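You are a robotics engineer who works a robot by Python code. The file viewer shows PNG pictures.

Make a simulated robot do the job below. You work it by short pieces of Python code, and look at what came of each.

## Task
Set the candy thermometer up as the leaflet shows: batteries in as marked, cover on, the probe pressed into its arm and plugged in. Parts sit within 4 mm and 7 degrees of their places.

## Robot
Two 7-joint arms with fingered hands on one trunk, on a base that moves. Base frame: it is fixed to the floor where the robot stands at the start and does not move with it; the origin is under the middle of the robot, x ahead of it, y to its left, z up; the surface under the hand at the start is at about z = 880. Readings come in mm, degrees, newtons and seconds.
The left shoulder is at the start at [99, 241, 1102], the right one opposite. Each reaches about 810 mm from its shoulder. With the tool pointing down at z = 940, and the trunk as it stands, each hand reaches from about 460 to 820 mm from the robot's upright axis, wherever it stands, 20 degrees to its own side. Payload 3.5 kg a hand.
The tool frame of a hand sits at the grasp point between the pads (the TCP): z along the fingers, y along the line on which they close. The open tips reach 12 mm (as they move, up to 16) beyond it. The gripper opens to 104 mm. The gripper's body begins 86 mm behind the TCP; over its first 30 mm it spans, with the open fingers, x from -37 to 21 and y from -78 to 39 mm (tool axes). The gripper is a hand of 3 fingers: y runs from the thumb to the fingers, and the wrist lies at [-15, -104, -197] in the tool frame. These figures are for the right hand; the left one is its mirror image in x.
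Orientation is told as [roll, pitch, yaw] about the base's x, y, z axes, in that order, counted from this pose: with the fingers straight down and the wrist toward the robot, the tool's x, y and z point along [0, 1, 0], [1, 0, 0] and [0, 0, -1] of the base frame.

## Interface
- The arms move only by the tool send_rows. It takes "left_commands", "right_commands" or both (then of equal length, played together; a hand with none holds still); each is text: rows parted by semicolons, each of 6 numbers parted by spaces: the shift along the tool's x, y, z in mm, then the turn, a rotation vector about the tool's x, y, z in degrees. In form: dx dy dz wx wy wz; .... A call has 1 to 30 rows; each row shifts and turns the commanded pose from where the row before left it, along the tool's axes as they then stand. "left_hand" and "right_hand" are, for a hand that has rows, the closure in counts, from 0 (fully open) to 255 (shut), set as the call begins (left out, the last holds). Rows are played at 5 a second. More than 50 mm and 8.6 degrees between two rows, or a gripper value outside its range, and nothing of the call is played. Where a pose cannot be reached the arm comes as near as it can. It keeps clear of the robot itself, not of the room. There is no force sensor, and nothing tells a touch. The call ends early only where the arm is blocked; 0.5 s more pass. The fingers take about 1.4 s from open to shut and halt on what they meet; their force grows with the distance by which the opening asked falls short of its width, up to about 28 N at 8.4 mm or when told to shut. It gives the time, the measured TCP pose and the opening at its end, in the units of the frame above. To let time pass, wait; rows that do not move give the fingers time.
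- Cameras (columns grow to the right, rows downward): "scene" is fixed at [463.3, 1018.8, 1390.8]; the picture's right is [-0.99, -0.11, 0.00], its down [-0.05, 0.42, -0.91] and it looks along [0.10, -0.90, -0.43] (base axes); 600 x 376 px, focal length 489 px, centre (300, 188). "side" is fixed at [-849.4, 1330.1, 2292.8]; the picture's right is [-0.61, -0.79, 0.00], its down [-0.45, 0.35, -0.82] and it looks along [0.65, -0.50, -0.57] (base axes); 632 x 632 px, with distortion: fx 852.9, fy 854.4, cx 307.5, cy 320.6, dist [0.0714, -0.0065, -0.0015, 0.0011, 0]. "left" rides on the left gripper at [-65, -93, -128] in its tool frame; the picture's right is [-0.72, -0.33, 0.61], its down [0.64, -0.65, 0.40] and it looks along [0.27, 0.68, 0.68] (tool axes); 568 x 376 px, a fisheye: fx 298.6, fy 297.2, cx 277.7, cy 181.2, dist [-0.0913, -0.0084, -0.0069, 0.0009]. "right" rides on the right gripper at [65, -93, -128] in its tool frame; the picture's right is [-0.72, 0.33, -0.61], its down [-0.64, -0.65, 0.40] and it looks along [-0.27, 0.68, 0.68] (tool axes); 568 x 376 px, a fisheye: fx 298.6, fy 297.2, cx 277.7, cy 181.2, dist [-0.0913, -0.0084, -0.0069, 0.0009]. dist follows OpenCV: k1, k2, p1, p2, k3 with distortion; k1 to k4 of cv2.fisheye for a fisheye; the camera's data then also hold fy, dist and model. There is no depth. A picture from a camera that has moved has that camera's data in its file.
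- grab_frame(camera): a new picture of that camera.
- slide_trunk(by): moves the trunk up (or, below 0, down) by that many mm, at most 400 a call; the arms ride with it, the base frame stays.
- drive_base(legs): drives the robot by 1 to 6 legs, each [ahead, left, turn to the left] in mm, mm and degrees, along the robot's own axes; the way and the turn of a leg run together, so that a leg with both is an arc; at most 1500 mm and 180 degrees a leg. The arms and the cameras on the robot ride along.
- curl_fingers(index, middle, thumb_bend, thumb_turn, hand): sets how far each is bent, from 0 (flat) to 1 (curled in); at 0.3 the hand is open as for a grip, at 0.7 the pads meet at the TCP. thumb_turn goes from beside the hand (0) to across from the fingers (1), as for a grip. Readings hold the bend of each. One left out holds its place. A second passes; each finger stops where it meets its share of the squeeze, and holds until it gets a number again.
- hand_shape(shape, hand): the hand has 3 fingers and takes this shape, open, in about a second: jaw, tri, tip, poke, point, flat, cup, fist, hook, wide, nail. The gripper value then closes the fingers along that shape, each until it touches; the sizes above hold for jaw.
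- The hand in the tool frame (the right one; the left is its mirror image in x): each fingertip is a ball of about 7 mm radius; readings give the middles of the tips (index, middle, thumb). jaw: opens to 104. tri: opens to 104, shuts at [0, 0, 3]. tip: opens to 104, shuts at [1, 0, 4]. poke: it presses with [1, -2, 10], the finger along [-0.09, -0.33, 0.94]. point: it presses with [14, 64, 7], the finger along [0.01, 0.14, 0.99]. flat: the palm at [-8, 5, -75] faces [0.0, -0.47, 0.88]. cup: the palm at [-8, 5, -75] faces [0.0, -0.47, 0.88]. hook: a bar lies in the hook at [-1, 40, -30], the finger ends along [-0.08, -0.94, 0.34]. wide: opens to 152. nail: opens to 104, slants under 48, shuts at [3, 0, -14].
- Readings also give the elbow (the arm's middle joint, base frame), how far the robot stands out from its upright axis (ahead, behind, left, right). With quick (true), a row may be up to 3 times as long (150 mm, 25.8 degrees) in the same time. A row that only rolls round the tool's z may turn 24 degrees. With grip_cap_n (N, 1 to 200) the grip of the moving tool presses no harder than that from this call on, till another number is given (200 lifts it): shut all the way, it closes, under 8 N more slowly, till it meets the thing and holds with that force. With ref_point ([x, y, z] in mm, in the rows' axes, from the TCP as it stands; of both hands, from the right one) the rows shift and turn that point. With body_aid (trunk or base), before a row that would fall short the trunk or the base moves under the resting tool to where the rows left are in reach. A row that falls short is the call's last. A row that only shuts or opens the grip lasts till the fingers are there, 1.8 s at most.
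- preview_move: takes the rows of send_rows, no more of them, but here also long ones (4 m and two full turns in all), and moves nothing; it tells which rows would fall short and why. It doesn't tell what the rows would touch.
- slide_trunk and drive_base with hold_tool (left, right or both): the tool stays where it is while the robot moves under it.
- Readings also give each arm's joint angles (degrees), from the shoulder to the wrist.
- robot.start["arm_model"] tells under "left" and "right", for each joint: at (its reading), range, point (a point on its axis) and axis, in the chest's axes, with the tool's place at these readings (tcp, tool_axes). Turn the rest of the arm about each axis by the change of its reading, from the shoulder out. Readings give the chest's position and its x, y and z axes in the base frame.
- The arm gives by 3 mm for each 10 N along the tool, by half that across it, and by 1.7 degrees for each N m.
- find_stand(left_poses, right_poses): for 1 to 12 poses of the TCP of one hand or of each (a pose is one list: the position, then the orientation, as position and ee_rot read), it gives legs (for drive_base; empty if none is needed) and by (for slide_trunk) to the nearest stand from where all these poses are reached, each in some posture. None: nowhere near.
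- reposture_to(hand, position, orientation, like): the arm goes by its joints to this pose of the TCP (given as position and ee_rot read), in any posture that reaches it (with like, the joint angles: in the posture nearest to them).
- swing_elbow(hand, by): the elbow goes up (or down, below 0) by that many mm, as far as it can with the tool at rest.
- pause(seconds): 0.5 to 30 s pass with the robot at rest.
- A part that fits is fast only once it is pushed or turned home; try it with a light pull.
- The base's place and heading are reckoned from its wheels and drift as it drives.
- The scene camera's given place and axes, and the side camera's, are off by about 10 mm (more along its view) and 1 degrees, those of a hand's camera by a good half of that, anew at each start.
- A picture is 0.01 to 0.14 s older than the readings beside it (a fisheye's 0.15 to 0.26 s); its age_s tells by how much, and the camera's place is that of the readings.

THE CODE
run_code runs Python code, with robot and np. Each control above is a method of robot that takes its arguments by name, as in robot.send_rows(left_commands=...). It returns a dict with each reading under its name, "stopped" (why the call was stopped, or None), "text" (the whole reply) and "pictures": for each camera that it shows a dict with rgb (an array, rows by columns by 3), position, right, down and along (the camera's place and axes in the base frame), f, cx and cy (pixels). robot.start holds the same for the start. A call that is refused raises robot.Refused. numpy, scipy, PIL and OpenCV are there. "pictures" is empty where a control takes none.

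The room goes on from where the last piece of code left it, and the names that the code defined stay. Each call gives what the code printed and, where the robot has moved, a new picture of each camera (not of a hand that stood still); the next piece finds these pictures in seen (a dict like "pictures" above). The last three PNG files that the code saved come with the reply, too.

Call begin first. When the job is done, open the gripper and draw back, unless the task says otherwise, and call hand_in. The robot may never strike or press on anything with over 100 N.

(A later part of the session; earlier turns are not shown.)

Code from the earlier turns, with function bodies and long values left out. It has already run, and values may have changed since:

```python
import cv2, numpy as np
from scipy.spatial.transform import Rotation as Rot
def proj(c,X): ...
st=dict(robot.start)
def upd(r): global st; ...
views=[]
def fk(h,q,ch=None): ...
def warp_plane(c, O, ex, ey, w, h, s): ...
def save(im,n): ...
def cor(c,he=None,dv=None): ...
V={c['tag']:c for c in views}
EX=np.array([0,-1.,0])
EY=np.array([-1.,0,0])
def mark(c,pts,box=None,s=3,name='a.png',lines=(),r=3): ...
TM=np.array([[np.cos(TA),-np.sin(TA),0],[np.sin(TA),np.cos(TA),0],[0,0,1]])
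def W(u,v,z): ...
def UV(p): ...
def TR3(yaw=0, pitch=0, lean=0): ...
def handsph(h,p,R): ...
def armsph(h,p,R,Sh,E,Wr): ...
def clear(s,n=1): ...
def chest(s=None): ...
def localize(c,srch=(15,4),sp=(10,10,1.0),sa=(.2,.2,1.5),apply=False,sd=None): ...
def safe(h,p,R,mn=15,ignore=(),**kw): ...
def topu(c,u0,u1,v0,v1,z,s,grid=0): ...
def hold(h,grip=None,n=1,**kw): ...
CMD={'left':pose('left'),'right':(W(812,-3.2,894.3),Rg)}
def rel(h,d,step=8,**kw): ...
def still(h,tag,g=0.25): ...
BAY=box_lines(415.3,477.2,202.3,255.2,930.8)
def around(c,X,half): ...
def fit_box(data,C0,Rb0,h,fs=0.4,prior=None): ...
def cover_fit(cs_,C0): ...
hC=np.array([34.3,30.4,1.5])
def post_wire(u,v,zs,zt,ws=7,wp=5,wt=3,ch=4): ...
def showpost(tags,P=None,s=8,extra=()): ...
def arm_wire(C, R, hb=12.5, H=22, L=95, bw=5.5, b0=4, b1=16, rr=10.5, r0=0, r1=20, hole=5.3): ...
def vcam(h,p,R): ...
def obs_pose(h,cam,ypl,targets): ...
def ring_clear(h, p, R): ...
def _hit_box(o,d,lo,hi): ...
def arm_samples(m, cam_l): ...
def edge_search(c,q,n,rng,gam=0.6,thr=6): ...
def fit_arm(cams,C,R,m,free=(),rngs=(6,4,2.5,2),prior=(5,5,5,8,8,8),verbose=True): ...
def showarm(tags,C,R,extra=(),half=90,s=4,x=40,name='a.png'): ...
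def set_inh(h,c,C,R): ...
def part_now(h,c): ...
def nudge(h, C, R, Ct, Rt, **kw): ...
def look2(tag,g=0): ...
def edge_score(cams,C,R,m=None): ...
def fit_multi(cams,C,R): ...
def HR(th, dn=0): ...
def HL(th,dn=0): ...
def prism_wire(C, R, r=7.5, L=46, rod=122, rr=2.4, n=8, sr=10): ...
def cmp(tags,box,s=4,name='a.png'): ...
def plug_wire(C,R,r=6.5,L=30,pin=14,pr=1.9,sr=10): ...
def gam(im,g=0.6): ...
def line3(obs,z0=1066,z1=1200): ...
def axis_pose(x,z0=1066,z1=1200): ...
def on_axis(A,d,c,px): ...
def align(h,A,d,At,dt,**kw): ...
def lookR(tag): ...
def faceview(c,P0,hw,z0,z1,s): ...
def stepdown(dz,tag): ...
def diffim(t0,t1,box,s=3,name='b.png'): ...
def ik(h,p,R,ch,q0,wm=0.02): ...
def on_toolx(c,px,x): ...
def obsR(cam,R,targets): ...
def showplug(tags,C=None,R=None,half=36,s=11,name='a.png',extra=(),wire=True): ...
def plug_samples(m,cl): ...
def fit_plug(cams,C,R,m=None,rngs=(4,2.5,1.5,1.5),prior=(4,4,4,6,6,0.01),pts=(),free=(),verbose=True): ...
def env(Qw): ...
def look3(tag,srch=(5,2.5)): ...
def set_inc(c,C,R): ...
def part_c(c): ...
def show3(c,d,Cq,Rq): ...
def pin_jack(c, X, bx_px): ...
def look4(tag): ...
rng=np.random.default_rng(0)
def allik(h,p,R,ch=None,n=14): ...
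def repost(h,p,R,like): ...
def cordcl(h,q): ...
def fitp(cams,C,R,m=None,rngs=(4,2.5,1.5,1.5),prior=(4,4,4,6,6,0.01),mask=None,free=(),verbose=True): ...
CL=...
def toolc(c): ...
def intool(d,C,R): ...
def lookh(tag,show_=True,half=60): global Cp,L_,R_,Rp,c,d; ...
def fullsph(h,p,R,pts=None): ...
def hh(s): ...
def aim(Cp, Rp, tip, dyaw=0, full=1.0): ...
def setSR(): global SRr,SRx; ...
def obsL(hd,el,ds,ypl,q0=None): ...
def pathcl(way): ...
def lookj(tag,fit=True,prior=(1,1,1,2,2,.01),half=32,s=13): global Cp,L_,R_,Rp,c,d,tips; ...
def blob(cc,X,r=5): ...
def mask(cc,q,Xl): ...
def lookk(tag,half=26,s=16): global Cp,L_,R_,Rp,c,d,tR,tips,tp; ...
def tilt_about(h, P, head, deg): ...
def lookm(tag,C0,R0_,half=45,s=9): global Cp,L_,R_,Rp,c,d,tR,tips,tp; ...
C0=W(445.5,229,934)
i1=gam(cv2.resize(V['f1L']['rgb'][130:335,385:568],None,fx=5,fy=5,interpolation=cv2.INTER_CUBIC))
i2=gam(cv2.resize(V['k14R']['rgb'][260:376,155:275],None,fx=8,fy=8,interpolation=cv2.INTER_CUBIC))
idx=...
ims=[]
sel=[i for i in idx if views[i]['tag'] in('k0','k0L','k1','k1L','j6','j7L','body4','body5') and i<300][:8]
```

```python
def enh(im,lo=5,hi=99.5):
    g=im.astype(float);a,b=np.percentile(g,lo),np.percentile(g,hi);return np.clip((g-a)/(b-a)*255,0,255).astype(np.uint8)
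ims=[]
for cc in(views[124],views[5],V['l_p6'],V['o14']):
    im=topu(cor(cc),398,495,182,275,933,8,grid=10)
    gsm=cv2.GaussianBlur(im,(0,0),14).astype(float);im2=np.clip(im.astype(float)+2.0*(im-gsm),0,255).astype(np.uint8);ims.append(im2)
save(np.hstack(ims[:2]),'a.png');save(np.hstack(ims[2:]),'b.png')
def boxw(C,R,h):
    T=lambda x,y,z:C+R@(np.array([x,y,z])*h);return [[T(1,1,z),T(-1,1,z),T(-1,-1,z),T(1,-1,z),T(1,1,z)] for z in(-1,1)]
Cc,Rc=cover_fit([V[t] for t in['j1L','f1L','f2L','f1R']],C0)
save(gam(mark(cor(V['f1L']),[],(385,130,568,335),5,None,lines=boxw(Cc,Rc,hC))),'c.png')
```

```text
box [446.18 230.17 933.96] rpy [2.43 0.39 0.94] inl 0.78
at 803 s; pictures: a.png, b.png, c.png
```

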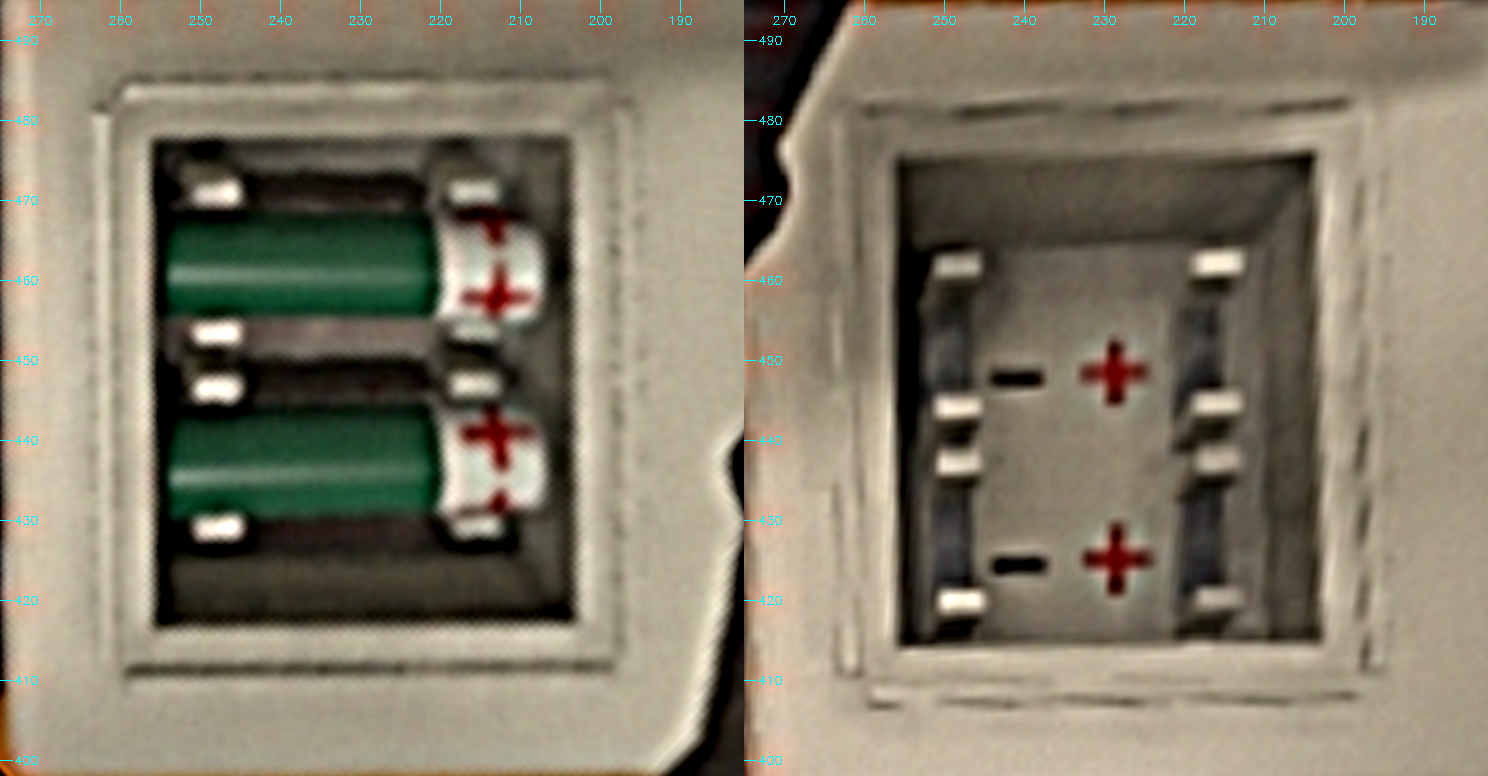

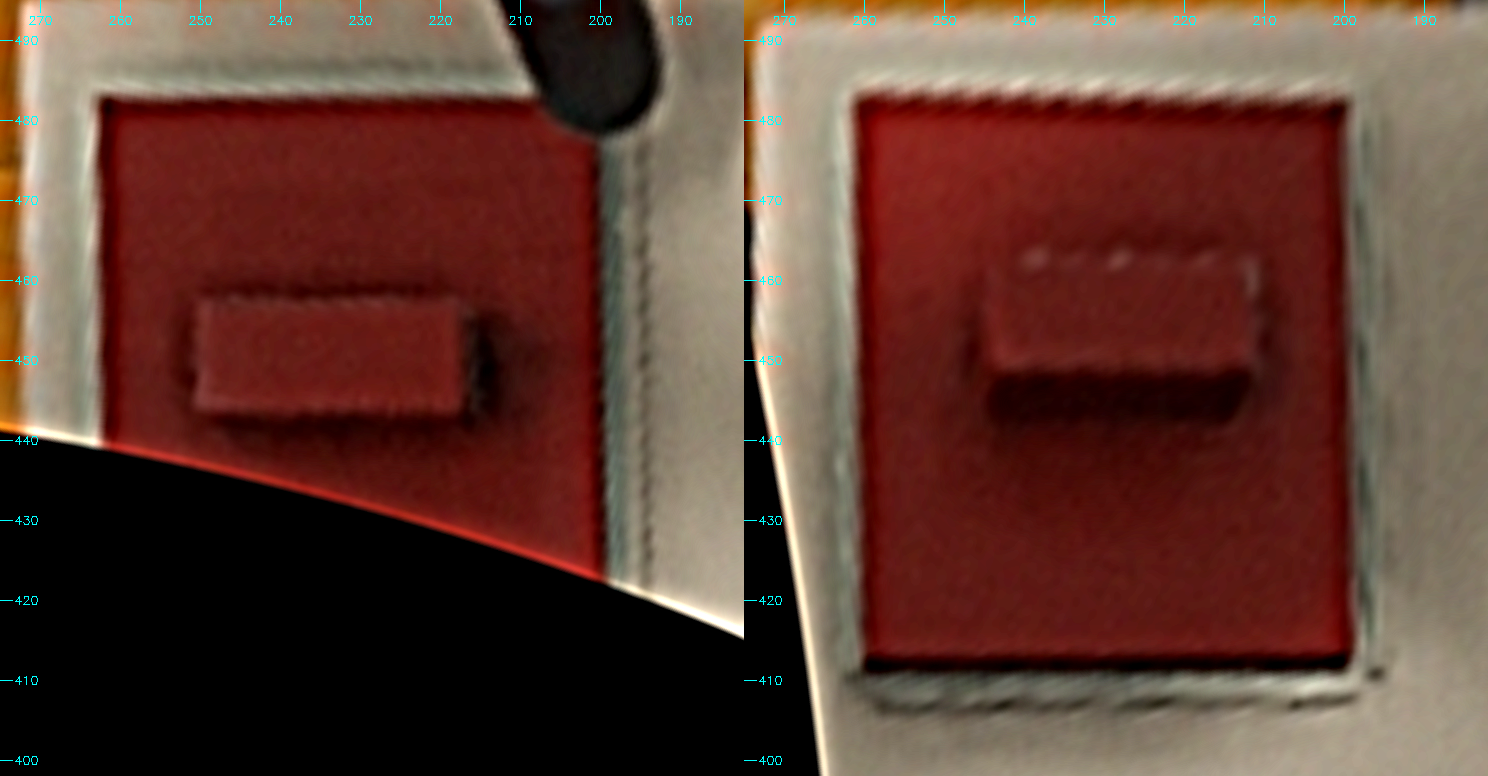

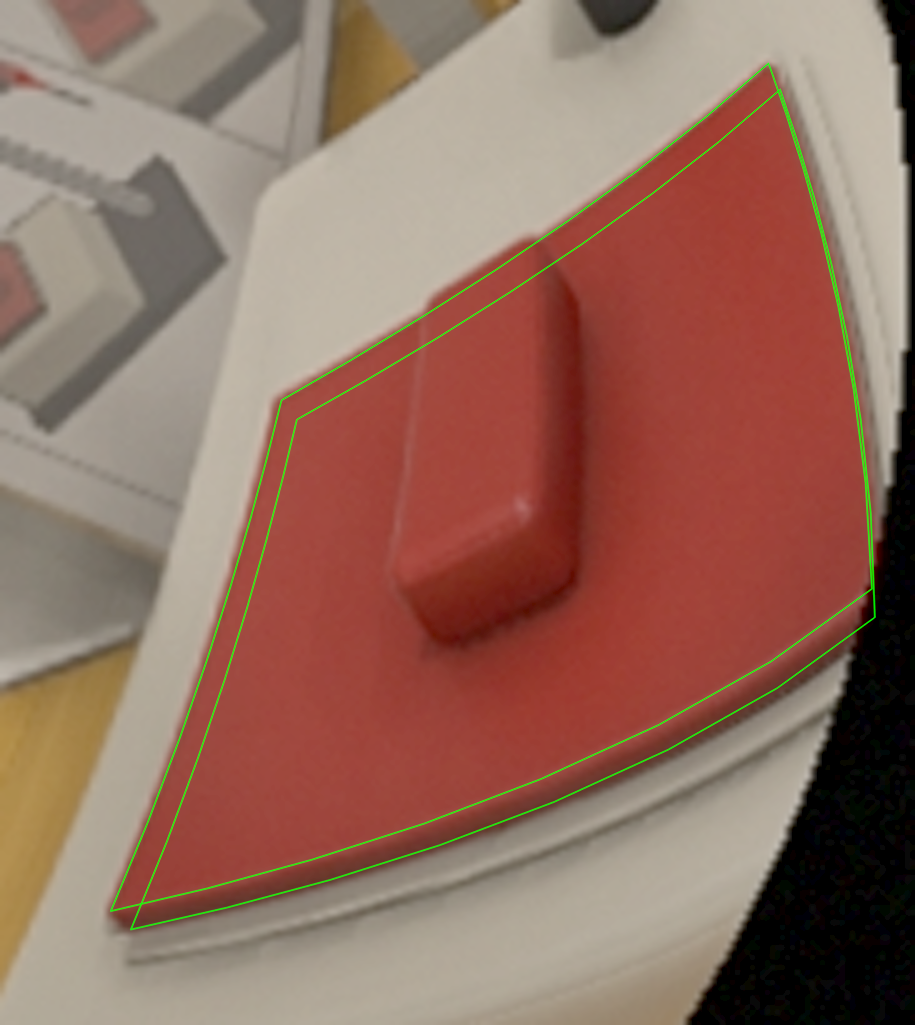

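```python
setSR();TC=W(446,229,934)
def fullsph(h,p,R,pts=None):
    s=armsph(h,p,R,pts[1],pts[3],pts[5]) if pts is not None else handsph(h,p,R)
    s['tips']=[(p+R@np.array([0,y,z]),r_) for y,z,r_ in((12,0,19),(-14,0,12),(28,-22,20),(-24,-22,14))];return s
cand=[]
for k in range(14000):
    hd=rng.uniform(110,200);el=rng.uniform(6,18);ds=rng.uniform(95,170);ypl=(rng.uniform(-70,50),rng.uniform(-85,-20),rng.uniform(-60,30));R=TR3(*ypl)
    cam=TC+TM@(ds*np.array([np.cos(np.radians(hd))*np.cos(np.radians(el)),np.sin(np.radians(hd))*np.cos(np.radians(el)),np.sin(np.radians(el))]))
    p=cam-R@CL;vc=vcam('left',p,R)
    if (TC-cam)@vc['along']<0.3*ds:continue
    q=proj(vc,np.array([W(u,v,934) for u in(411,481) for v in(198,261)]))
    if not(q[:,0].min()>335 and q[:,1].min()>20 and q[:,1].max()<362 and np.hypot(q[:,0]-278,q[:,1]-181).max()<268):continue
    s=fullsph('left',p,R);cl=clear(s,1)[0]
    if cl[0]<18 or hh(s)<30:continue
    cand.append((hd,el,ds,ypl,p,R,q.mean(0),cl))
print(len(cand));good=[]
for cnd in sorted(cand,key=lambda x:x[2])[:70]:
    hd,el,ds,ypl,p,R,q,cl=cnd;qq,e,m=ik('left',p,R,chest(),[45,22,-55,90,-10,-35,55])
    if e>1 or m<10:continue
    s=fullsph('left',p,R,fk('left',qq)[2])
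    if clear(s,1)[0][0]<18 or hh(s)<30:continue
    good.append(cnd+(qq,m))
for g in sorted(good,key=lambda x:x[0]):print('hd %.0f el %.0f d %.0f'%g[:3],np.round(g[3]),UV(g[4]).round(),g[6].round(),g[7],g[8].round(),round(g[9]))
```

```text
, 'tips') [ 49.  17. -50.  59. -10.  19.  46.] 40
hd 131 el 17 d 113 [-50. -59.   8.] [542. 249. 981.] [465. 213.] (25, 'body', 'cam') [ 50.  16. -51.  59.  -2.  18.  40.] 39
hd 131 el 13 d 122 [-40. -63.   0.] [536. 265. 980.] [466. 207.] (29, 'body', 'tips') [ 44.  15. -43.  60.  -5.  20.  40.] 38
hd 132 el 14 d 111 [-64. -61.  27.] [539. 251. 995.] [474. 195.] (22, 'body', 'cam') [ 47.  15. -47.  62.  -2.  19.  28.] 38
hd 135 el 16 d 122 [-35. -48.   4.] [537. 283. 946.] [444. 143.] (21, 'body', 'tips') [ 46.  20. -51.  70. -10.  -4.  49.] 43
hd 142 el 8 d 124 [ -3. -54. -25.] [526. 297. 935.] [450. 165.] (23, 'body', 'tips') [ 30.   7. -25.  70. -14.   5.  44.] 30
hd 142 el 11 d 115 [-37. -75.  -4.] [ 519.  245. 1005.] [439. 292.] (18, 'body', 'cam') [ 40.   9. -35.  58.  -6.  32.  35.] 32
hd 142 el 16 d 110 [-59. -49.  29.] [535. 250. 973.] [429. 179.] (18, 'body', 'cam') [ 47.  17. -51.  72. -22.  -2.  45.] 40
hd 143 el 10 d 115 [-58. -66.  21.] [521. 244. 994.] [434. 244.] (18, 'body', 'cam') [ 42.  13. -42.  65.   1.  20.  24.] 36
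hd 143 el 18 d 123 [-49. -45.  20.] [526. 266. 961.] [420. 167.] (18, 'body', 'tips') [ 49.  22. -57.  77. -14. -11.  46.] 45
hd 145 el 12 d 127 [-34. -60.  11.] [521. 292. 977.] [460. 180.] (31, 'body', 'cam') [ 36.  17. -41.  79. -85. -10. 110.] 40
hd 147 el 7 d 125 [-52. -67.  27.] [512. 279. 995.] [455. 204.] (27, 'body', 'cam') [  39.   20.  -51.   76. -117.  -21.  142.] 30
hd 148 el 8 d 116 [-49. -76.  12.] [ 512.  246. 1007.] [430. 288.] (18, 'body', 'cam') [ 35.   5. -26.  63. -18.  30.  35.] 28
hd 148 el 17 d 121 [-54. -45.  29.] [524. 261. 972.] [420. 179.] (25, 'body', 'tips') [ 48.  21. -57.  80. -26. -14.  52.] 44
hd 149 el 12 d 126 [-46. -45.  30.] [519. 290. 964.] [417. 129.] (26, 'body', 'tips') [ 45.  23. -56.  84. -33. -24.  57.] 46
hd 149 el 12 d 115 [-39. -55.  19.] [527. 283. 970.] [440. 166.] (20, 'body', 'cam') [ 38.  16. -43.  78. -61. -13.  81.] 39
hd 150 el 16 d 117 [ -9. -66. -23.] [525. 267. 988.] [442. 282.] (25, 'body', 'cam') [ 31.   3. -22.  69. -19.  15.  41.] 26
hd 150 el 13 d 113 [-46. -63.  13.] [523. 245. 986.] [422. 254.] (18, 'body', 'cam') [ 37.   9. -33.  70. -22.  12.  40.] 32
hd 151 el 7 d 120 [-45. -65.  22.] [516. 274. 987.] [439. 207.] (23, 'body', 'cam') [  37.   17.  -45.   76. -113.  -16.  135.] 37
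hd 155 el 12 d 112 [-17. -51.   1.] [523. 295. 942.] [423. 154.] (20, 'body', 'cam') [ 38.  17. -49.  79. -50. -25.  85.] 40
hd 155 el 6 d 113 [-53. -65.  28.] [515. 256. 991.] [418. 233.] (18, 'body', 'cam') [  40.   17.  -51.   74. -116.  -20.  139.] 33
hd 156 el 10 d 121 [-32. -54.  20.] [514. 300. 966.] [435. 149.] (29, 'body', 'cam') [ 37.  19. -50.  85. -54. -28.  76.] 42
hd 157 el 16 d 107 [-28. -64.   4.] [528. 260. 986.] [433. 264.] (19, 'body', 'cam') [ 42.  16. -51.  73. -95. -19. 129.] 39
hd 158 el 15 d 118 [-35. -57.  21.] [517. 285. 984.] [449. 199.] (28, 'body', 'cam') [ 38.  18. -49.  84. -61. -25.  82.] 41
hd 159 el 13 d 127 [-15. -69.  -4.] [505. 287. 995.] [453. 258.] (36, 'body', 'cam') [ 36.  18. -51.  81. -93. -30. 125.] 41
hd 161 el 12 d 123 [ -6. -67. -11.] [507. 289. 984.] [443. 248.] (33, 'body', 'fing') [ 34.  16. -48.  80. -90. -29. 122.] 39
hd 161 el 11 d 117 [-13. -61.  -1.] [513. 291. 967.] [432. 207.] (22, 'body', 'tips') [ 37.  17. -51.  80. -73. -30. 106.] 40
hd 162 el 12 d 127 [  0. -63. -13.] [502. 302. 974.] [450. 225.] (32, 'body', 'tips') [ 32.  16. -47.  83. -80. -33. 113.] 39
hd 163 el 15 d 124 [-11. -62.  -5.] [508. 286. 979.] [437. 242.] (28, 'body', 'tips') [ 35.  17. -49.  82. -74. -29. 106.] 40
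hd 163 el 9 d 118 [-14. -76.  -8.] [ 504.  269. 1005.] [429. 293.] (28, 'body', 'cam') [  37.   15.  -50.   74. -115.  -33.  147.] 25
hd 163 el 13 d 116 [ 20. -64. -41.] [514. 282. 975.] [418. 281.] (19, 'body', 'fing') [  31.    9.  -39.   72. -112.  -27.  150.] 22
hd 164 el 6 d 112 [-24. -59.  22.] [508. 310. 971.] [438. 146.] (23, 'body', 'cam') [ 37.  17. -54.  84. -66. -42.  86.] 40
hd 165 el 7 d 109 [-24. -73.   4.] [513. 265. 995.] [417. 272.] (20, 'body', 'cam') [  37.   14.  -50.   73. -110.  -31.  138.] 34
hd 165 el 11 d 125 [ 19. -50. -32.] [498. 303. 928.] [419. 189.] (18, 'body', 'tips') [ 27.  10. -39.  80. -70. -30. 110.] 33
hd 169 el 14 d 123 [ 11. -49. -10.] [488. 327. 937.] [445. 154.] (33, 'table', 'tips') [ 33.  15. -51.  88. -52. -52.  89.] 38
hd 169 el 9 d 104 [-15. -53.  11.] [516. 299. 949.] [402. 158.] (19, 'body', 'cam') [ 38.  14. -53.  81. -56. -40.  82.] 37
hd 170 el 17 d 104 [-20. -57.   6.] [524. 270. 971.] [410. 246.] (18, 'body', 'tips') [ 40.  14. -52.  78. -62. -30.  92.] 37
hd 170 el 16 d 114 [ 19. -59. -29.] [508. 299. 962.] [431. 250.] (21, 'body', 'fing') [ 30.  10. -43.  79. -79. -36. 114.] 33
hd 170 el 12 d 123 [-12. -61.   2.] [500. 288. 973.] [420. 225.] (23, 'body', 'tips') [ 36.  16. -53.  85. -67. -38.  96.] 39
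hd 171 el 11 d 122 [-29. -67.  23.] [ 496.  287. 1001.] [450. 241.] (37, 'body', 'cam') [ 32.  13. -47.  85. -83. -34.  95.] 36
hd 171 el 8 d 117 [-30. -57.  25.] [504. 284. 972.] [406. 192.] (22, 'body', 'tips') [ 38.  16. -55.  84. -62. -39.  81.] 39
hd 172 el 10 d 119 [-16. -62.   8.] [502. 284. 977.] [418. 229.] (25, 'body', 'fing') [ 36.  16. -54.  83. -71. -39.  97.] 39
hd 173 el 10 d 124 [-30. -59.  28.] [494. 290. 986.] [430. 205.] (35, 'body', 'fing') [ 37.  17. -56.  88. -65. -45.  81.] 40
hd 173 el 7 d 119 [ -1. -58.   3.] [492. 313. 955.] [425. 165.] (28, 'body', 'fing') [ 34.  14. -53.  85. -64. -50.  90.] 37
hd 174 el 8 d 120 [ 18. -51. -11.] [480. 332. 929.] [435. 132.] (25, 'table', 'tips') [ 30.  12. -49.  86. -61. -56.  92.] 35
hd 174 el 15 d 99 [-16. -47.  20.] [516. 306. 954.] [417. 158.] (18, 'body', 'cam') [ 42.  14. -57.  83. -45. -51.  69.] 37
hd 174 el 10 d 116 [-11. -53.  19.] [492. 319. 961.] [430. 143.] (33, 'body', 'cam') [ 36.  14. -55.  87. -56. -56.  74.] 37
hd 176 el 8 d 106 [ -9. -55.  17.] [499. 319. 959.] [424. 142.] (23, 'body', 'cam') [ 37.  13. -56.  84. -60. -56.  80.] 36
hd 179 el 14 d 125 [-23. -64.  21.] [ 491.  282. 1000.] [436. 258.] (40, 'body', 'fing') [ 36.  14. -56.  87. -71. -46.  88.] 37
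hd 180 el 14 d 127 [-18. -48.  29.] [482. 309. 973.] [424. 160.] (36, 'body', 'fing') [ 38.  13. -57.  91. -50. -61.  61.] 36
hd 181 el 7 d 110 [  1. -67.   8.] [488. 317. 980.] [449. 194.] (25, 'body', 'cam') [ 34.  11. -55.  81. -77. -59.  95.] 34
hd 183 el 16 d 119 [ -5. -60.   6.] [495. 292. 980.] [426. 244.] (29, 'body', 'fing') [ 37.  13. -57.  85. -63. -53.  88.] 36
hd 184 el 6 d 125 [ 29. -64. -21.] [471. 317. 963.] [436. 209.] (22, 'body', 'fing') [ 29.   8. -51.  81. -82. -61. 106.] 31
hd 186 el 16 d 125 [-14. -58.  13.] [493. 277. 982.] [406. 258.] (28, 'body', 'fing') [ 39.  13. -58.  86. -59. -51.  82.] 36
hd 186 el 12 d 117 [ 23. -54.  -9.] [472. 327. 946.] [436. 171.] (25, 'body', 'fing') [ 32.   8. -53.  84. -64. -67.  91.] 31
hd 189 el 9 d 126 [ 19. -49.   1.] [453. 329. 933.] [415. 126.] (22, 'body', 'fing') [ 30.   6. -51.  86. -61. -72.  80.] 29
hd 190 el 8 d 127 [ -7. -61.  23.] [468. 304. 980.] [424. 197.] (27, 'body', 'fing') [ 34.   8. -57.  85. -70. -66.  78.] 31
hd 192 el 12 d 125 [  6. -50.  22.] [451. 331. 965.] [436. 133.] (33, 'body', 'fing') [ 32.   3. -52.  87. -64. -77.  65.] 26
hd 193 el 17 d 116 [ 17. -62.  -1.] [476. 315. 982.] [450. 239.] (33, 'body', 'fing') [ 34.   6. -55.  83. -71. -69.  88.] 29
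hd 197 el 16 d 122 [ 23. -40.  11.] [433. 339. 930.] [417.  98.] (23, 'body', 'fing') [ 32.  -2. -48.  85. -57. -86.  67.] 21
hd 197 el 16 d 113 [ 37. -45.  -6.] [443. 339. 929.] [442. 140.] (20, 'body', 'fing') [ 30.  -1. -48.  81. -64. -82.  84.] 22
hd 198 el 12 d 117 [ 27. -65.   0.] [452. 327. 982.] [466. 212.] (30, 'body', 'cam') [ 31.   1. -53.  79. -80. -78.  88.] 24
hd 199 el 6 d 117 [ 25. -53.  12.] [434. 341. 946.] [430. 105.] (24, 'body', 'fing') [ 30.  -3. -49.  79. -74. -84.  76.] 20
hd 200 el 16 d 121 [ 37. -62. -13.] [453. 324. 977.] [457. 237.] (27, 'body', 'fing') [ 32.   1. -53.  79. -78. -79.  94.] 24
at 803 s; pictures: none, as the robot has not moved
```

```python
def obsT(hd,el,ds,ypl):
    R=TR3(*ypl);cam=TC+TM@(ds*np.array([np.cos(np.radians(hd))*np.cos(np.radians(el)),np.sin(np.radians(hd))*np.cos(np.radians(el)),np.sin(np.radians(el))]))
    return cam-R@CL,R
pF,RF=obsT(172,13,128,(-14,-60,10))
way=[(W(490,350,1060),TR3(-14,-45,5)),(pF+TM@[0,10,35],RF),(pF,RF)]
pathcl(way);print(proj(vcam('left',pF,RF),np.array([W(u,v,934) for u in(411,481) for v in(198,261)])).round())
```

```text
[ 490.  350. 1060.] [ 64.  39. -72. 108. -12. -56.  76.] err 0 (133, 'body', 'tips') hh 159
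  [ 492.  307. 1014.] [ 52.  26. -74.  95. -49. -59.  93.] err 0 (63, 'body', 'cam') hh 100
  [492. 297. 979.] [ 50.  23. -76.  88. -55. -58.  98.] err 0 (34, 'body', 'fing') hh 99
[[516. 142.]
 [387. 295.]
 [461. 170.]
 [380. 256.]]
at 803 s; pictures: none, as the robot has not moved
```

```python
hold('left',235,1,grip_cap_n=10)
for p,R in way:safe('left',p,R,mn=20,step=20,astep=5)
c=still('left','v1L',0);localize(c,srch=(8,3),sp=(4,4,1))
save(cv2.resize(gam(c['rgb']),None,fx=2,fy=2,interpolation=cv2.INTER_CUBIC),'a.png')
def frontview(cc,u,v0=188,v1=272,z0=922,z1=950,s=14):
    return warp_plane(cc,W(u,v1,z1),TM@EX,np.array([0,0,-1.]),v1-v0,z1-z0,s).copy()
print(EX,EY);im=frontview(cor(c),412);save(gam(im,0.8),'b.png')
```

```text
left w 9.7 [[-5.4, 5.9, 2.2], [11.2, 7.8, 1.6], [-1.4, -4.7, -0.4]]
left uvz [ 490.6  351.1 1062.4] ypl [-13.9 -44.7   5. ] w 6.5 J [ 65.  39. -73. 108. -10. -56.  76.] elb [ 140.  637. 1120.] [(149, 'body', 'fing'), (171, 'table', 'fing'), (222, 'leaf', 'fing')]
left uvz [ 492.3  309.3 1016.1] ypl [-14.1 -59.9  10.1] w 6.5 J [ 53.  27. -75.  95. -48. -59.  93.] elb [ 129.  581. 1057.] [(64, 'body', 'cam'), (83, 'table', 'cam'), (178, 'beam', 'fing')]
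left uvz [491.2 297.2 978.4] ypl [-14.1 -59.9  10. ] w 6.5 J [ 50.  23. -76.  88. -54. -58.  98.] elb [ 125.  567. 1044.] [(34, 'body', 'fing'), (49, 'table', 'cam'), (160, 'leaf', 'fing')]
loc n 23 med 0.10 duvz [0.37 2.19 1.99] rot [-0.02 -0.    0.  ]
[ 0. -1.  0.] [-1.  0.  0.]
at 810 s; pictures: scene, left, side, a.png, b.png
```

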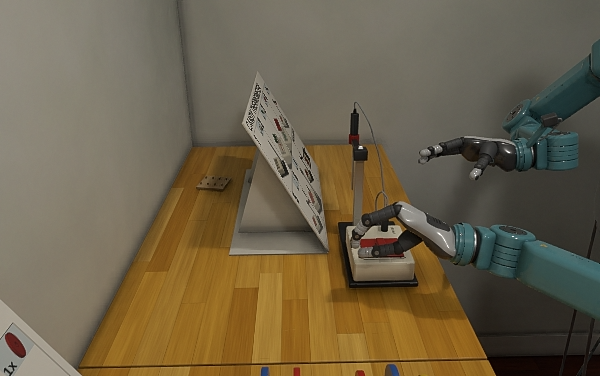

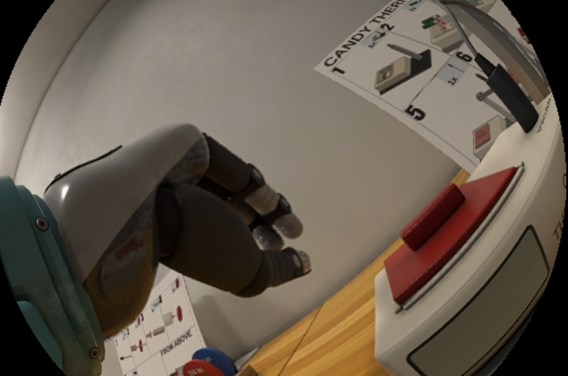

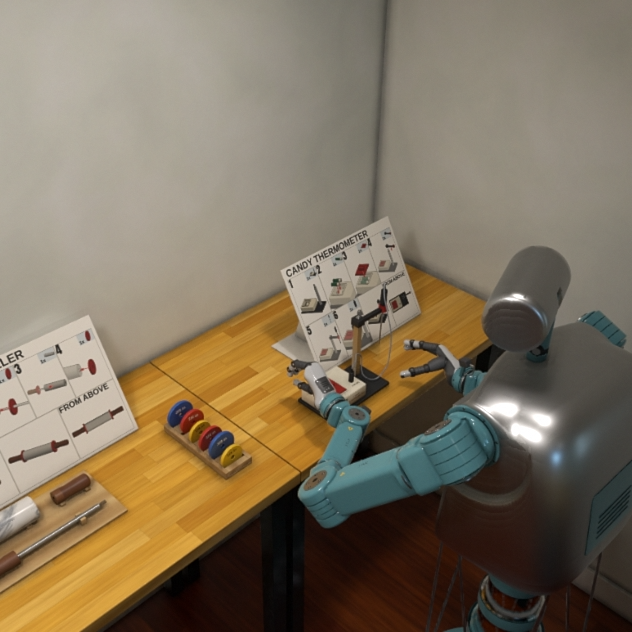

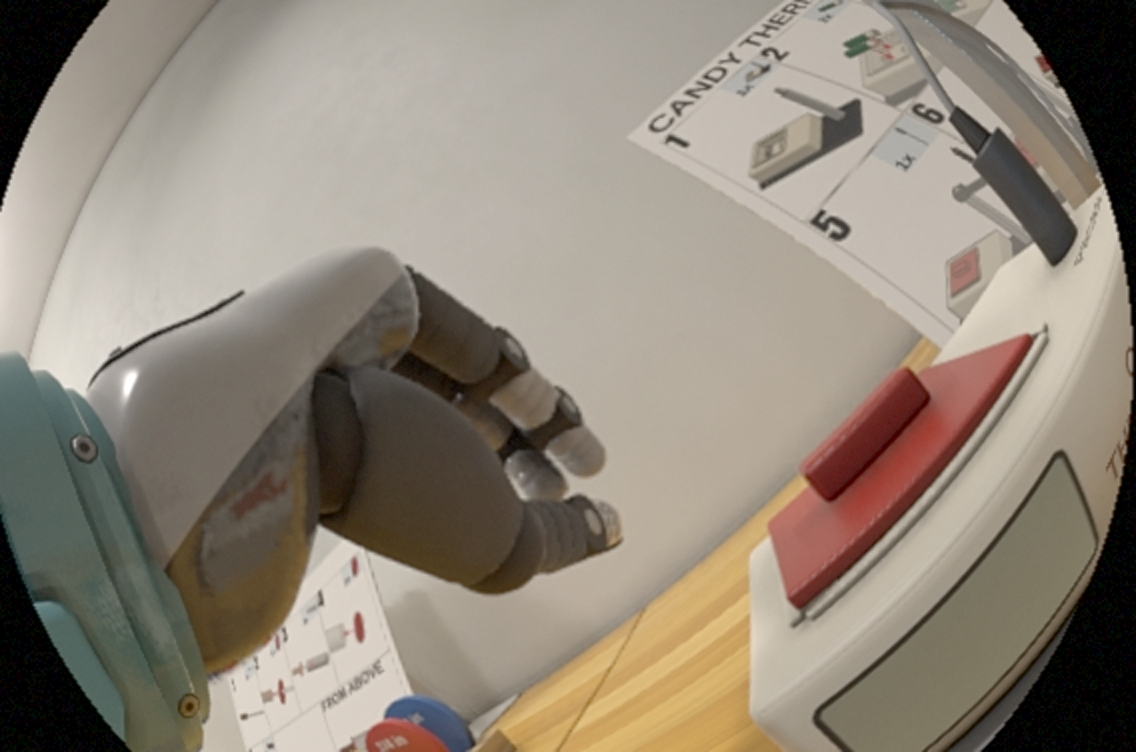

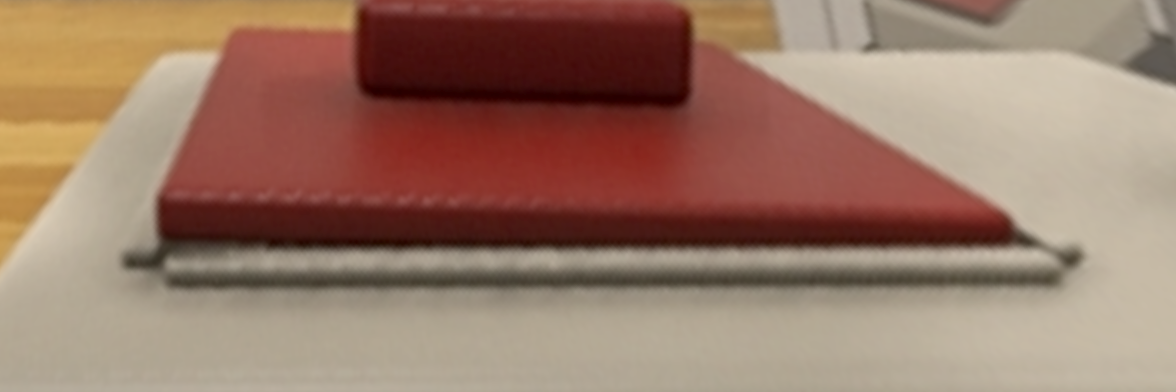

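```python
cFront=c
safe('right',CMD['right'][0]+TM@[0,-50,0],CMD['right'][1],mn=50,step=20,grip=200)
RK=TR3(0,-20,-8)
way=[(pF+TM@[0,10,40],RF),(W(470,300,1030),TR3(-5,-35,0)),(W(446,262,985),RK)]
setSR();pathcl(way+[(W(446,256,950),RK),(W(446,229,954),RK)])
for p,R in way[:2]:safe('left',p,R,mn=20,step=20,astep=5)
r=upd(robot.hand_shape(shape='poke',hand='left'));print(st['left_fingertips'])
safe('left',*way[2],mn=20,step=15,astep=5)
c=still('left','v2L',0);localize(c,srch=(8,3),sp=(4,4,1));print(st['left_fingertips'])
tp,tR=toolc(c);tipsL=[tp+tR@np.array(x) for x in st['left_fingertips']];print([UV(x) for x in tipsL])
save(gam(mark(cor(c),tipsL,None,2.5,None,lines=boxw(Cc,Rc,hC))),'a.png')
```

```text
right uvz [ 307.9   59.6 1039.1] ypl [-55.   -0.7  80.9] w 43.6 J [ 27.  53. -67. 139. 136.  79. -12.] elb [  -2. -233. 1055.] [(149, 'beam', 'fing'), (151, 'table', 'fing'), (155, 'probe', 'fing')]
  [ 492.  307. 1019.] [ 52.  27. -74.  95. -48. -59.  92.] err 0 (37, 'body', 'fing') hh 146
  [ 470.  300. 1030.] [ 61.  27. -69. 106.  -5. -71.  71.] err 0 (71, 'body', 'cam') hh 140
  [446. 262. 985.] [ 60.  20. -66. 101.   8. -75.  71.] err 0 (37, 'body', 'tips') hh 114
  [446. 256. 950.] [ 57.  19. -68.  97.   4. -71.  74.] err 0 (2, 'body', 'tips') hh 100
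  [446. 229. 954.] [ 58.  15. -69.  94.   3. -72.  74.] err 0 (2, 'body', 'tips') hh 74
left uvz [ 490.9  305.7 1020.5] ypl [-14.1 -59.9  10. ] w 6.5 J [ 53.  27. -74.  95. -48. -59.  92.] elb [ 132.  581. 1055.] [(66, 'body', 'cam'), (87, 'table', 'cam'), (176, 'beam', 'fing')]
left uvz [ 469.4  299.6 1028.6] ypl [ -4.9 -35.2   0.1] w 6.5 J [ 61.  27. -69. 105.  -6. -71.  71.] elb [ 153.  579. 1089.] [(102, 'body', 'fing'), (147, 'table', 'fing'), (173, 'beam', 'fing')]
[[-2.5, 2.8, 3.7], [8.4, -2.9, -42.1], [-10.1, 0.8, -39.0]]
left uvz [447.9 261.3 983.7] ypl [  0.1 -19.8  -8. ] w 0.0 J [ 60.  20. -66. 100.   8. -74.  71.] elb [ 162.  550. 1082.] [(65, 'body', 'fing'), (115, 'table', 'fing'), (141, 'beam', 'fing')]
loc n 18 med 0.14 duvz [ 0.07  1.15 -0.02] rot [-0.15 -0.1   0.18]
[[-1.8, 0.3, 3.5], [9.0, -4.1, -47.1], [-6.3, -3.0, -40.7]]
[array([448.8, 260.5, 980.4]), array([ 428.1,  278.3, 1024.5]), array([ 430.6,  262.2, 1021. ])]
at 818 s; pictures: scene, right, left, side, a.png
```

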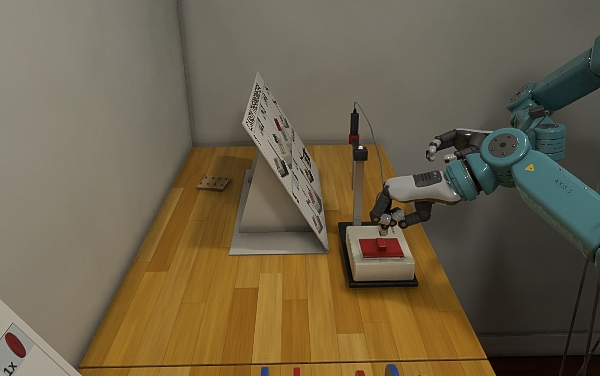

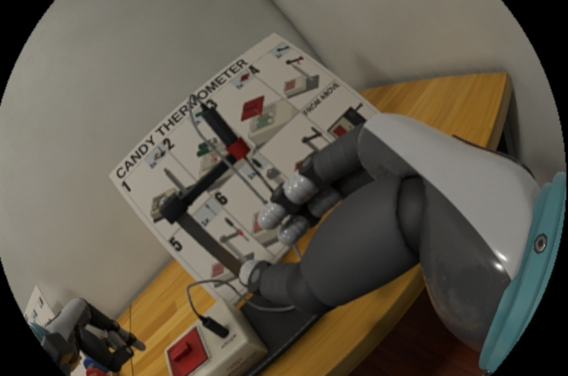

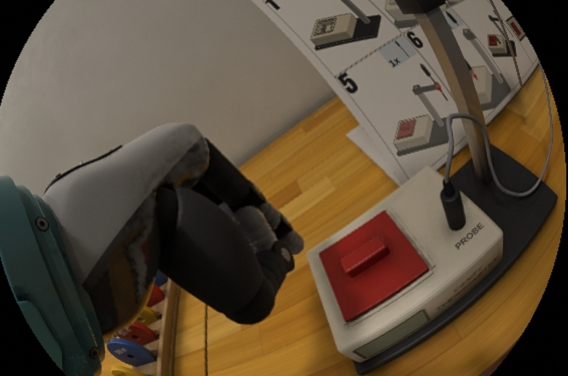

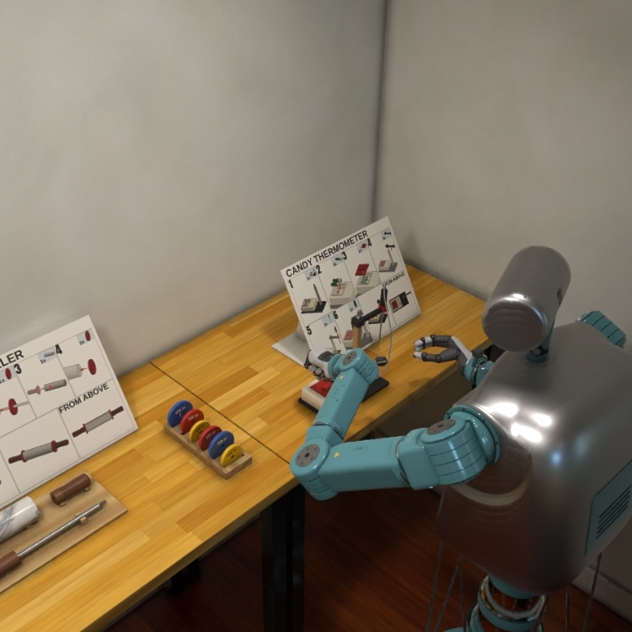

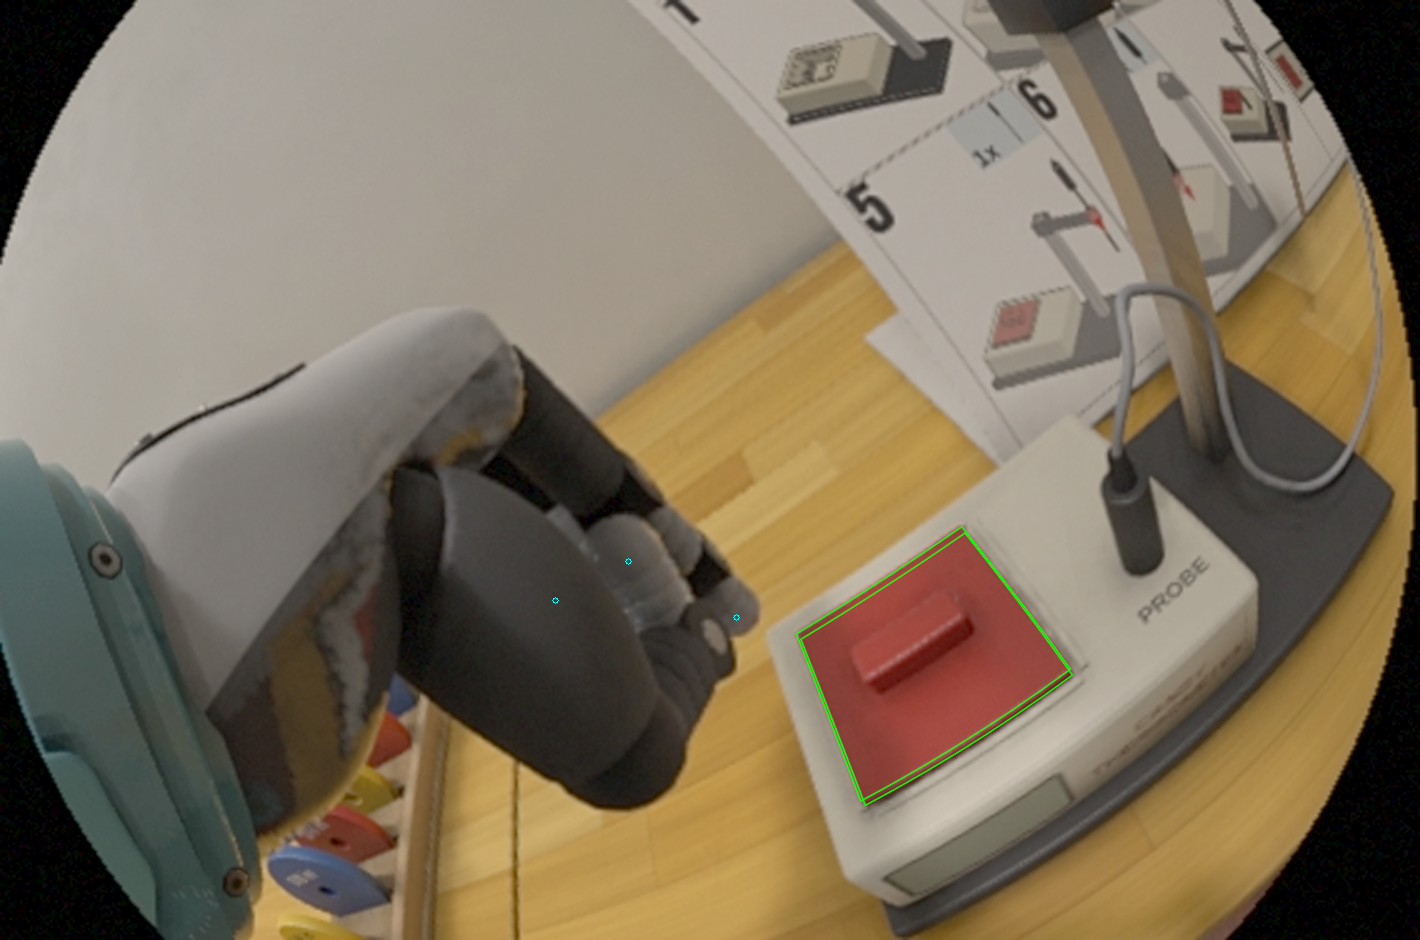

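```python
def lookc(tag):
    global c
    c=still('left',tag,0);localize(c,srch=(6,3),sp=(3,3,1));tp,tR=toolc(c);t0=tp+tR@np.array([-2,1.8,3.5]);print('index ball',UV(t0).round(2),st['left_fingertips'][0])
    return t0
def topc(tags,name='b.png',z=934):
    ims=[]
    for t in tags:
        im=topu(cor(V[t]),400,492,188,272,z,8,grid=10);gsm=cv2.GaussianBlur(im,(0,0),14).astype(float);ims.append(gam(np.clip(im.astype(float)+1.0*(im-gsm),0,255).astype(np.uint8),0.8))
    save(np.hstack(ims),name)
t0=tp+tR@np.array([-2,1.8,3.5])
rel('left',UV(W(446.5,257.5,956)-t0),step=10,gain=0)
t0=lookc('v3L')
rel('left',UV(W(446.5,256.5,947)-t0),step=3,gain=0)
t0=lookc('v4L');topc(['v2L','v4L'])
save(gam(mark(cor(c),[t0],around(cor(c),TC,90),5,None)),'a.png')
```

```text
left uvz [443.3 259.  959.3] ypl [  0.1 -19.9  -8. ] w 0.0 J [ 58.  20. -69.  99.   5. -72.  74.] elb [ 153.  548. 1072.] [(41, 'body', 'fing'), (91, 'table', 'fing'), (140, 'leaf', 'fing')]
loc n 14 med 0.15 duvz [ 0.16  0.89 -0.77] rot [-0.1  -0.08  0.33]
index ball [445.4 257.6 956.4] [-1.8, 0.3, 3.5]
left uvz [445.3 257.6 950.1] ypl [ -0.  -20.   -8.1] w 0.0 J [ 57.  20. -69.  98.   4. -71.  74.] elb [ 157.  548. 1069.] [(31, 'body', 'fing'), (81, 'table', 'fing'), (135, 'leaf', 'fing')]
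loc n 13 med 0.14 duvz [-0.65  1.37 -0.28] rot [-0.16 -0.04  0.18]
index ball [446.8 256.  947.7] [-1.8, 0.3, 3.5]
at 821 s; pictures: scene, left, side, b.png, a.png
```

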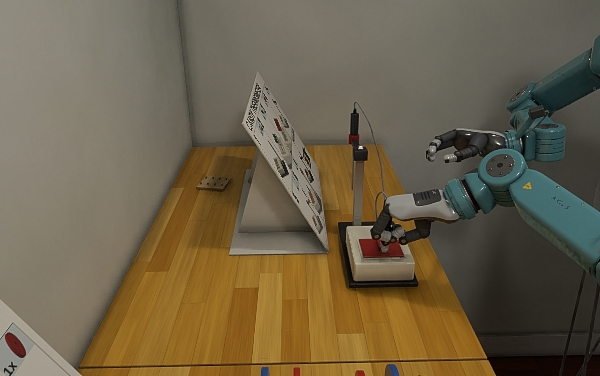

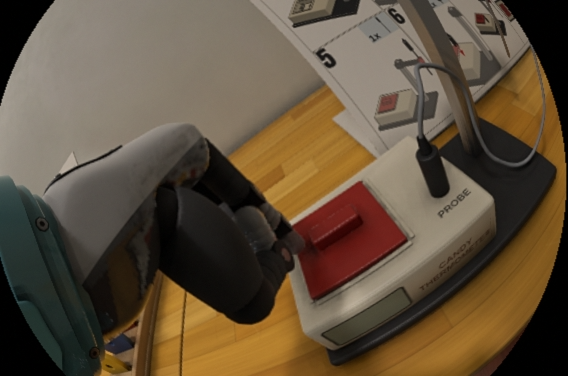

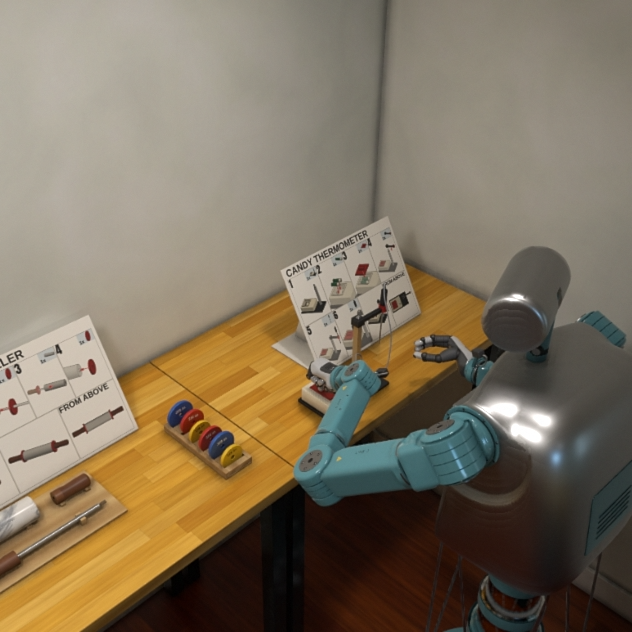

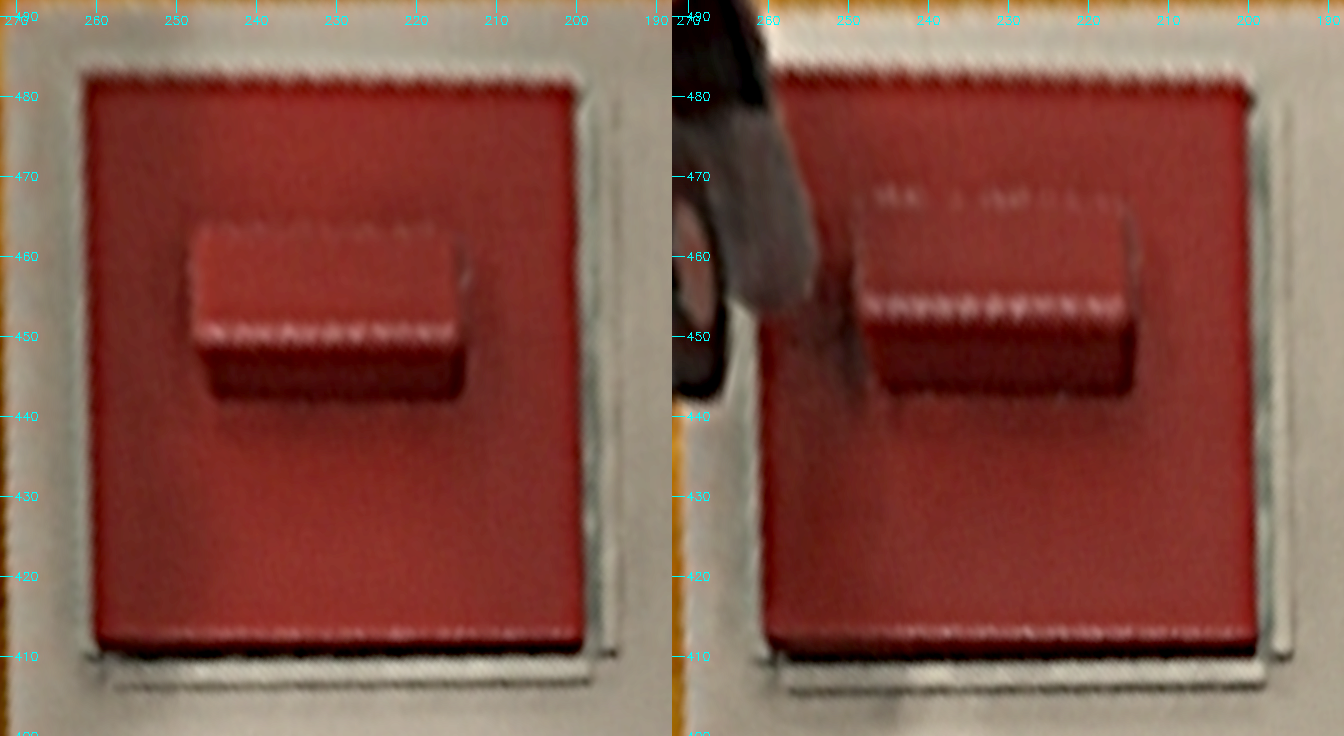

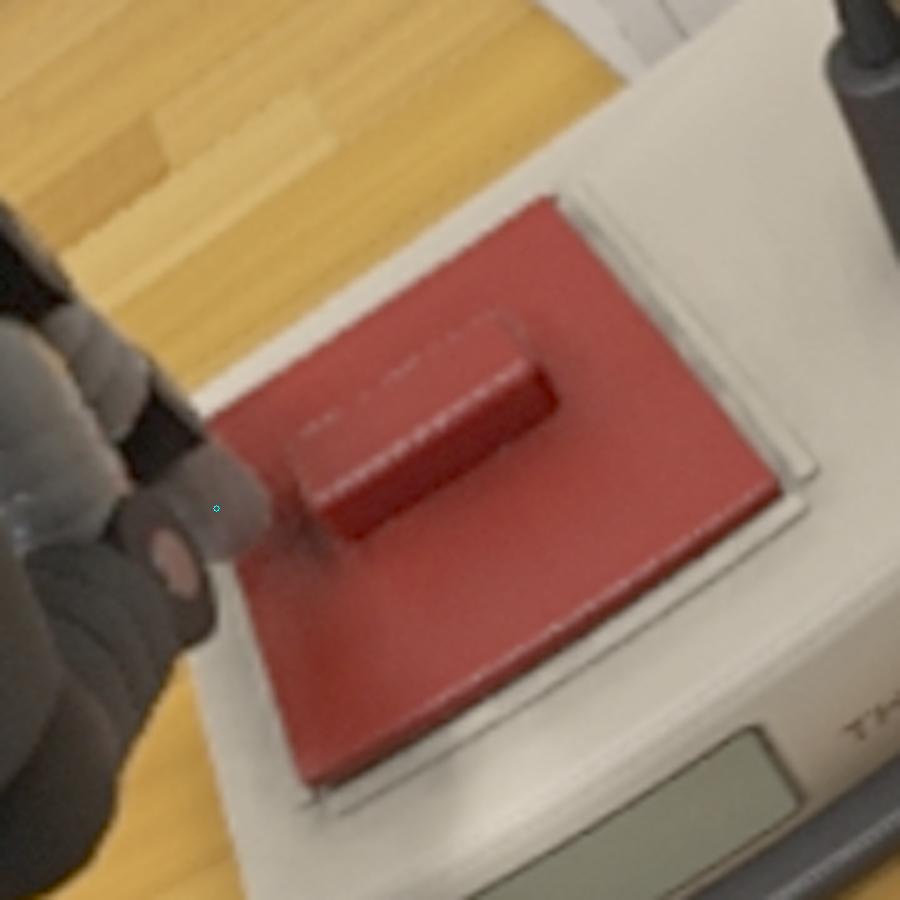

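```python
rel('left',[0.5,-5.0,-1.3],step=1.2,gain=0)
t0=lookc('v5L');topc(['v4L','v5L'])
```

```text
left uvz [445.5 252.2 949.4] ypl [ -0.  -20.   -8.1] w 0.0 J [ 57.  19. -69.  97.   4. -71.  74.] elb [ 156.  547. 1067.] [(31, 'body', 'fing'), (81, 'table', 'fing'), (131, 'leaf', 'fing')]
loc n 12 med 0.12 duvz [-0.81  1.55 -0.55] rot [-0.28 -0.09  0.19]
index ball [447.6 250.5 946.9] [-1.8, 0.3, 3.5]
at 823 s; pictures: scene, left, side, b.png
```

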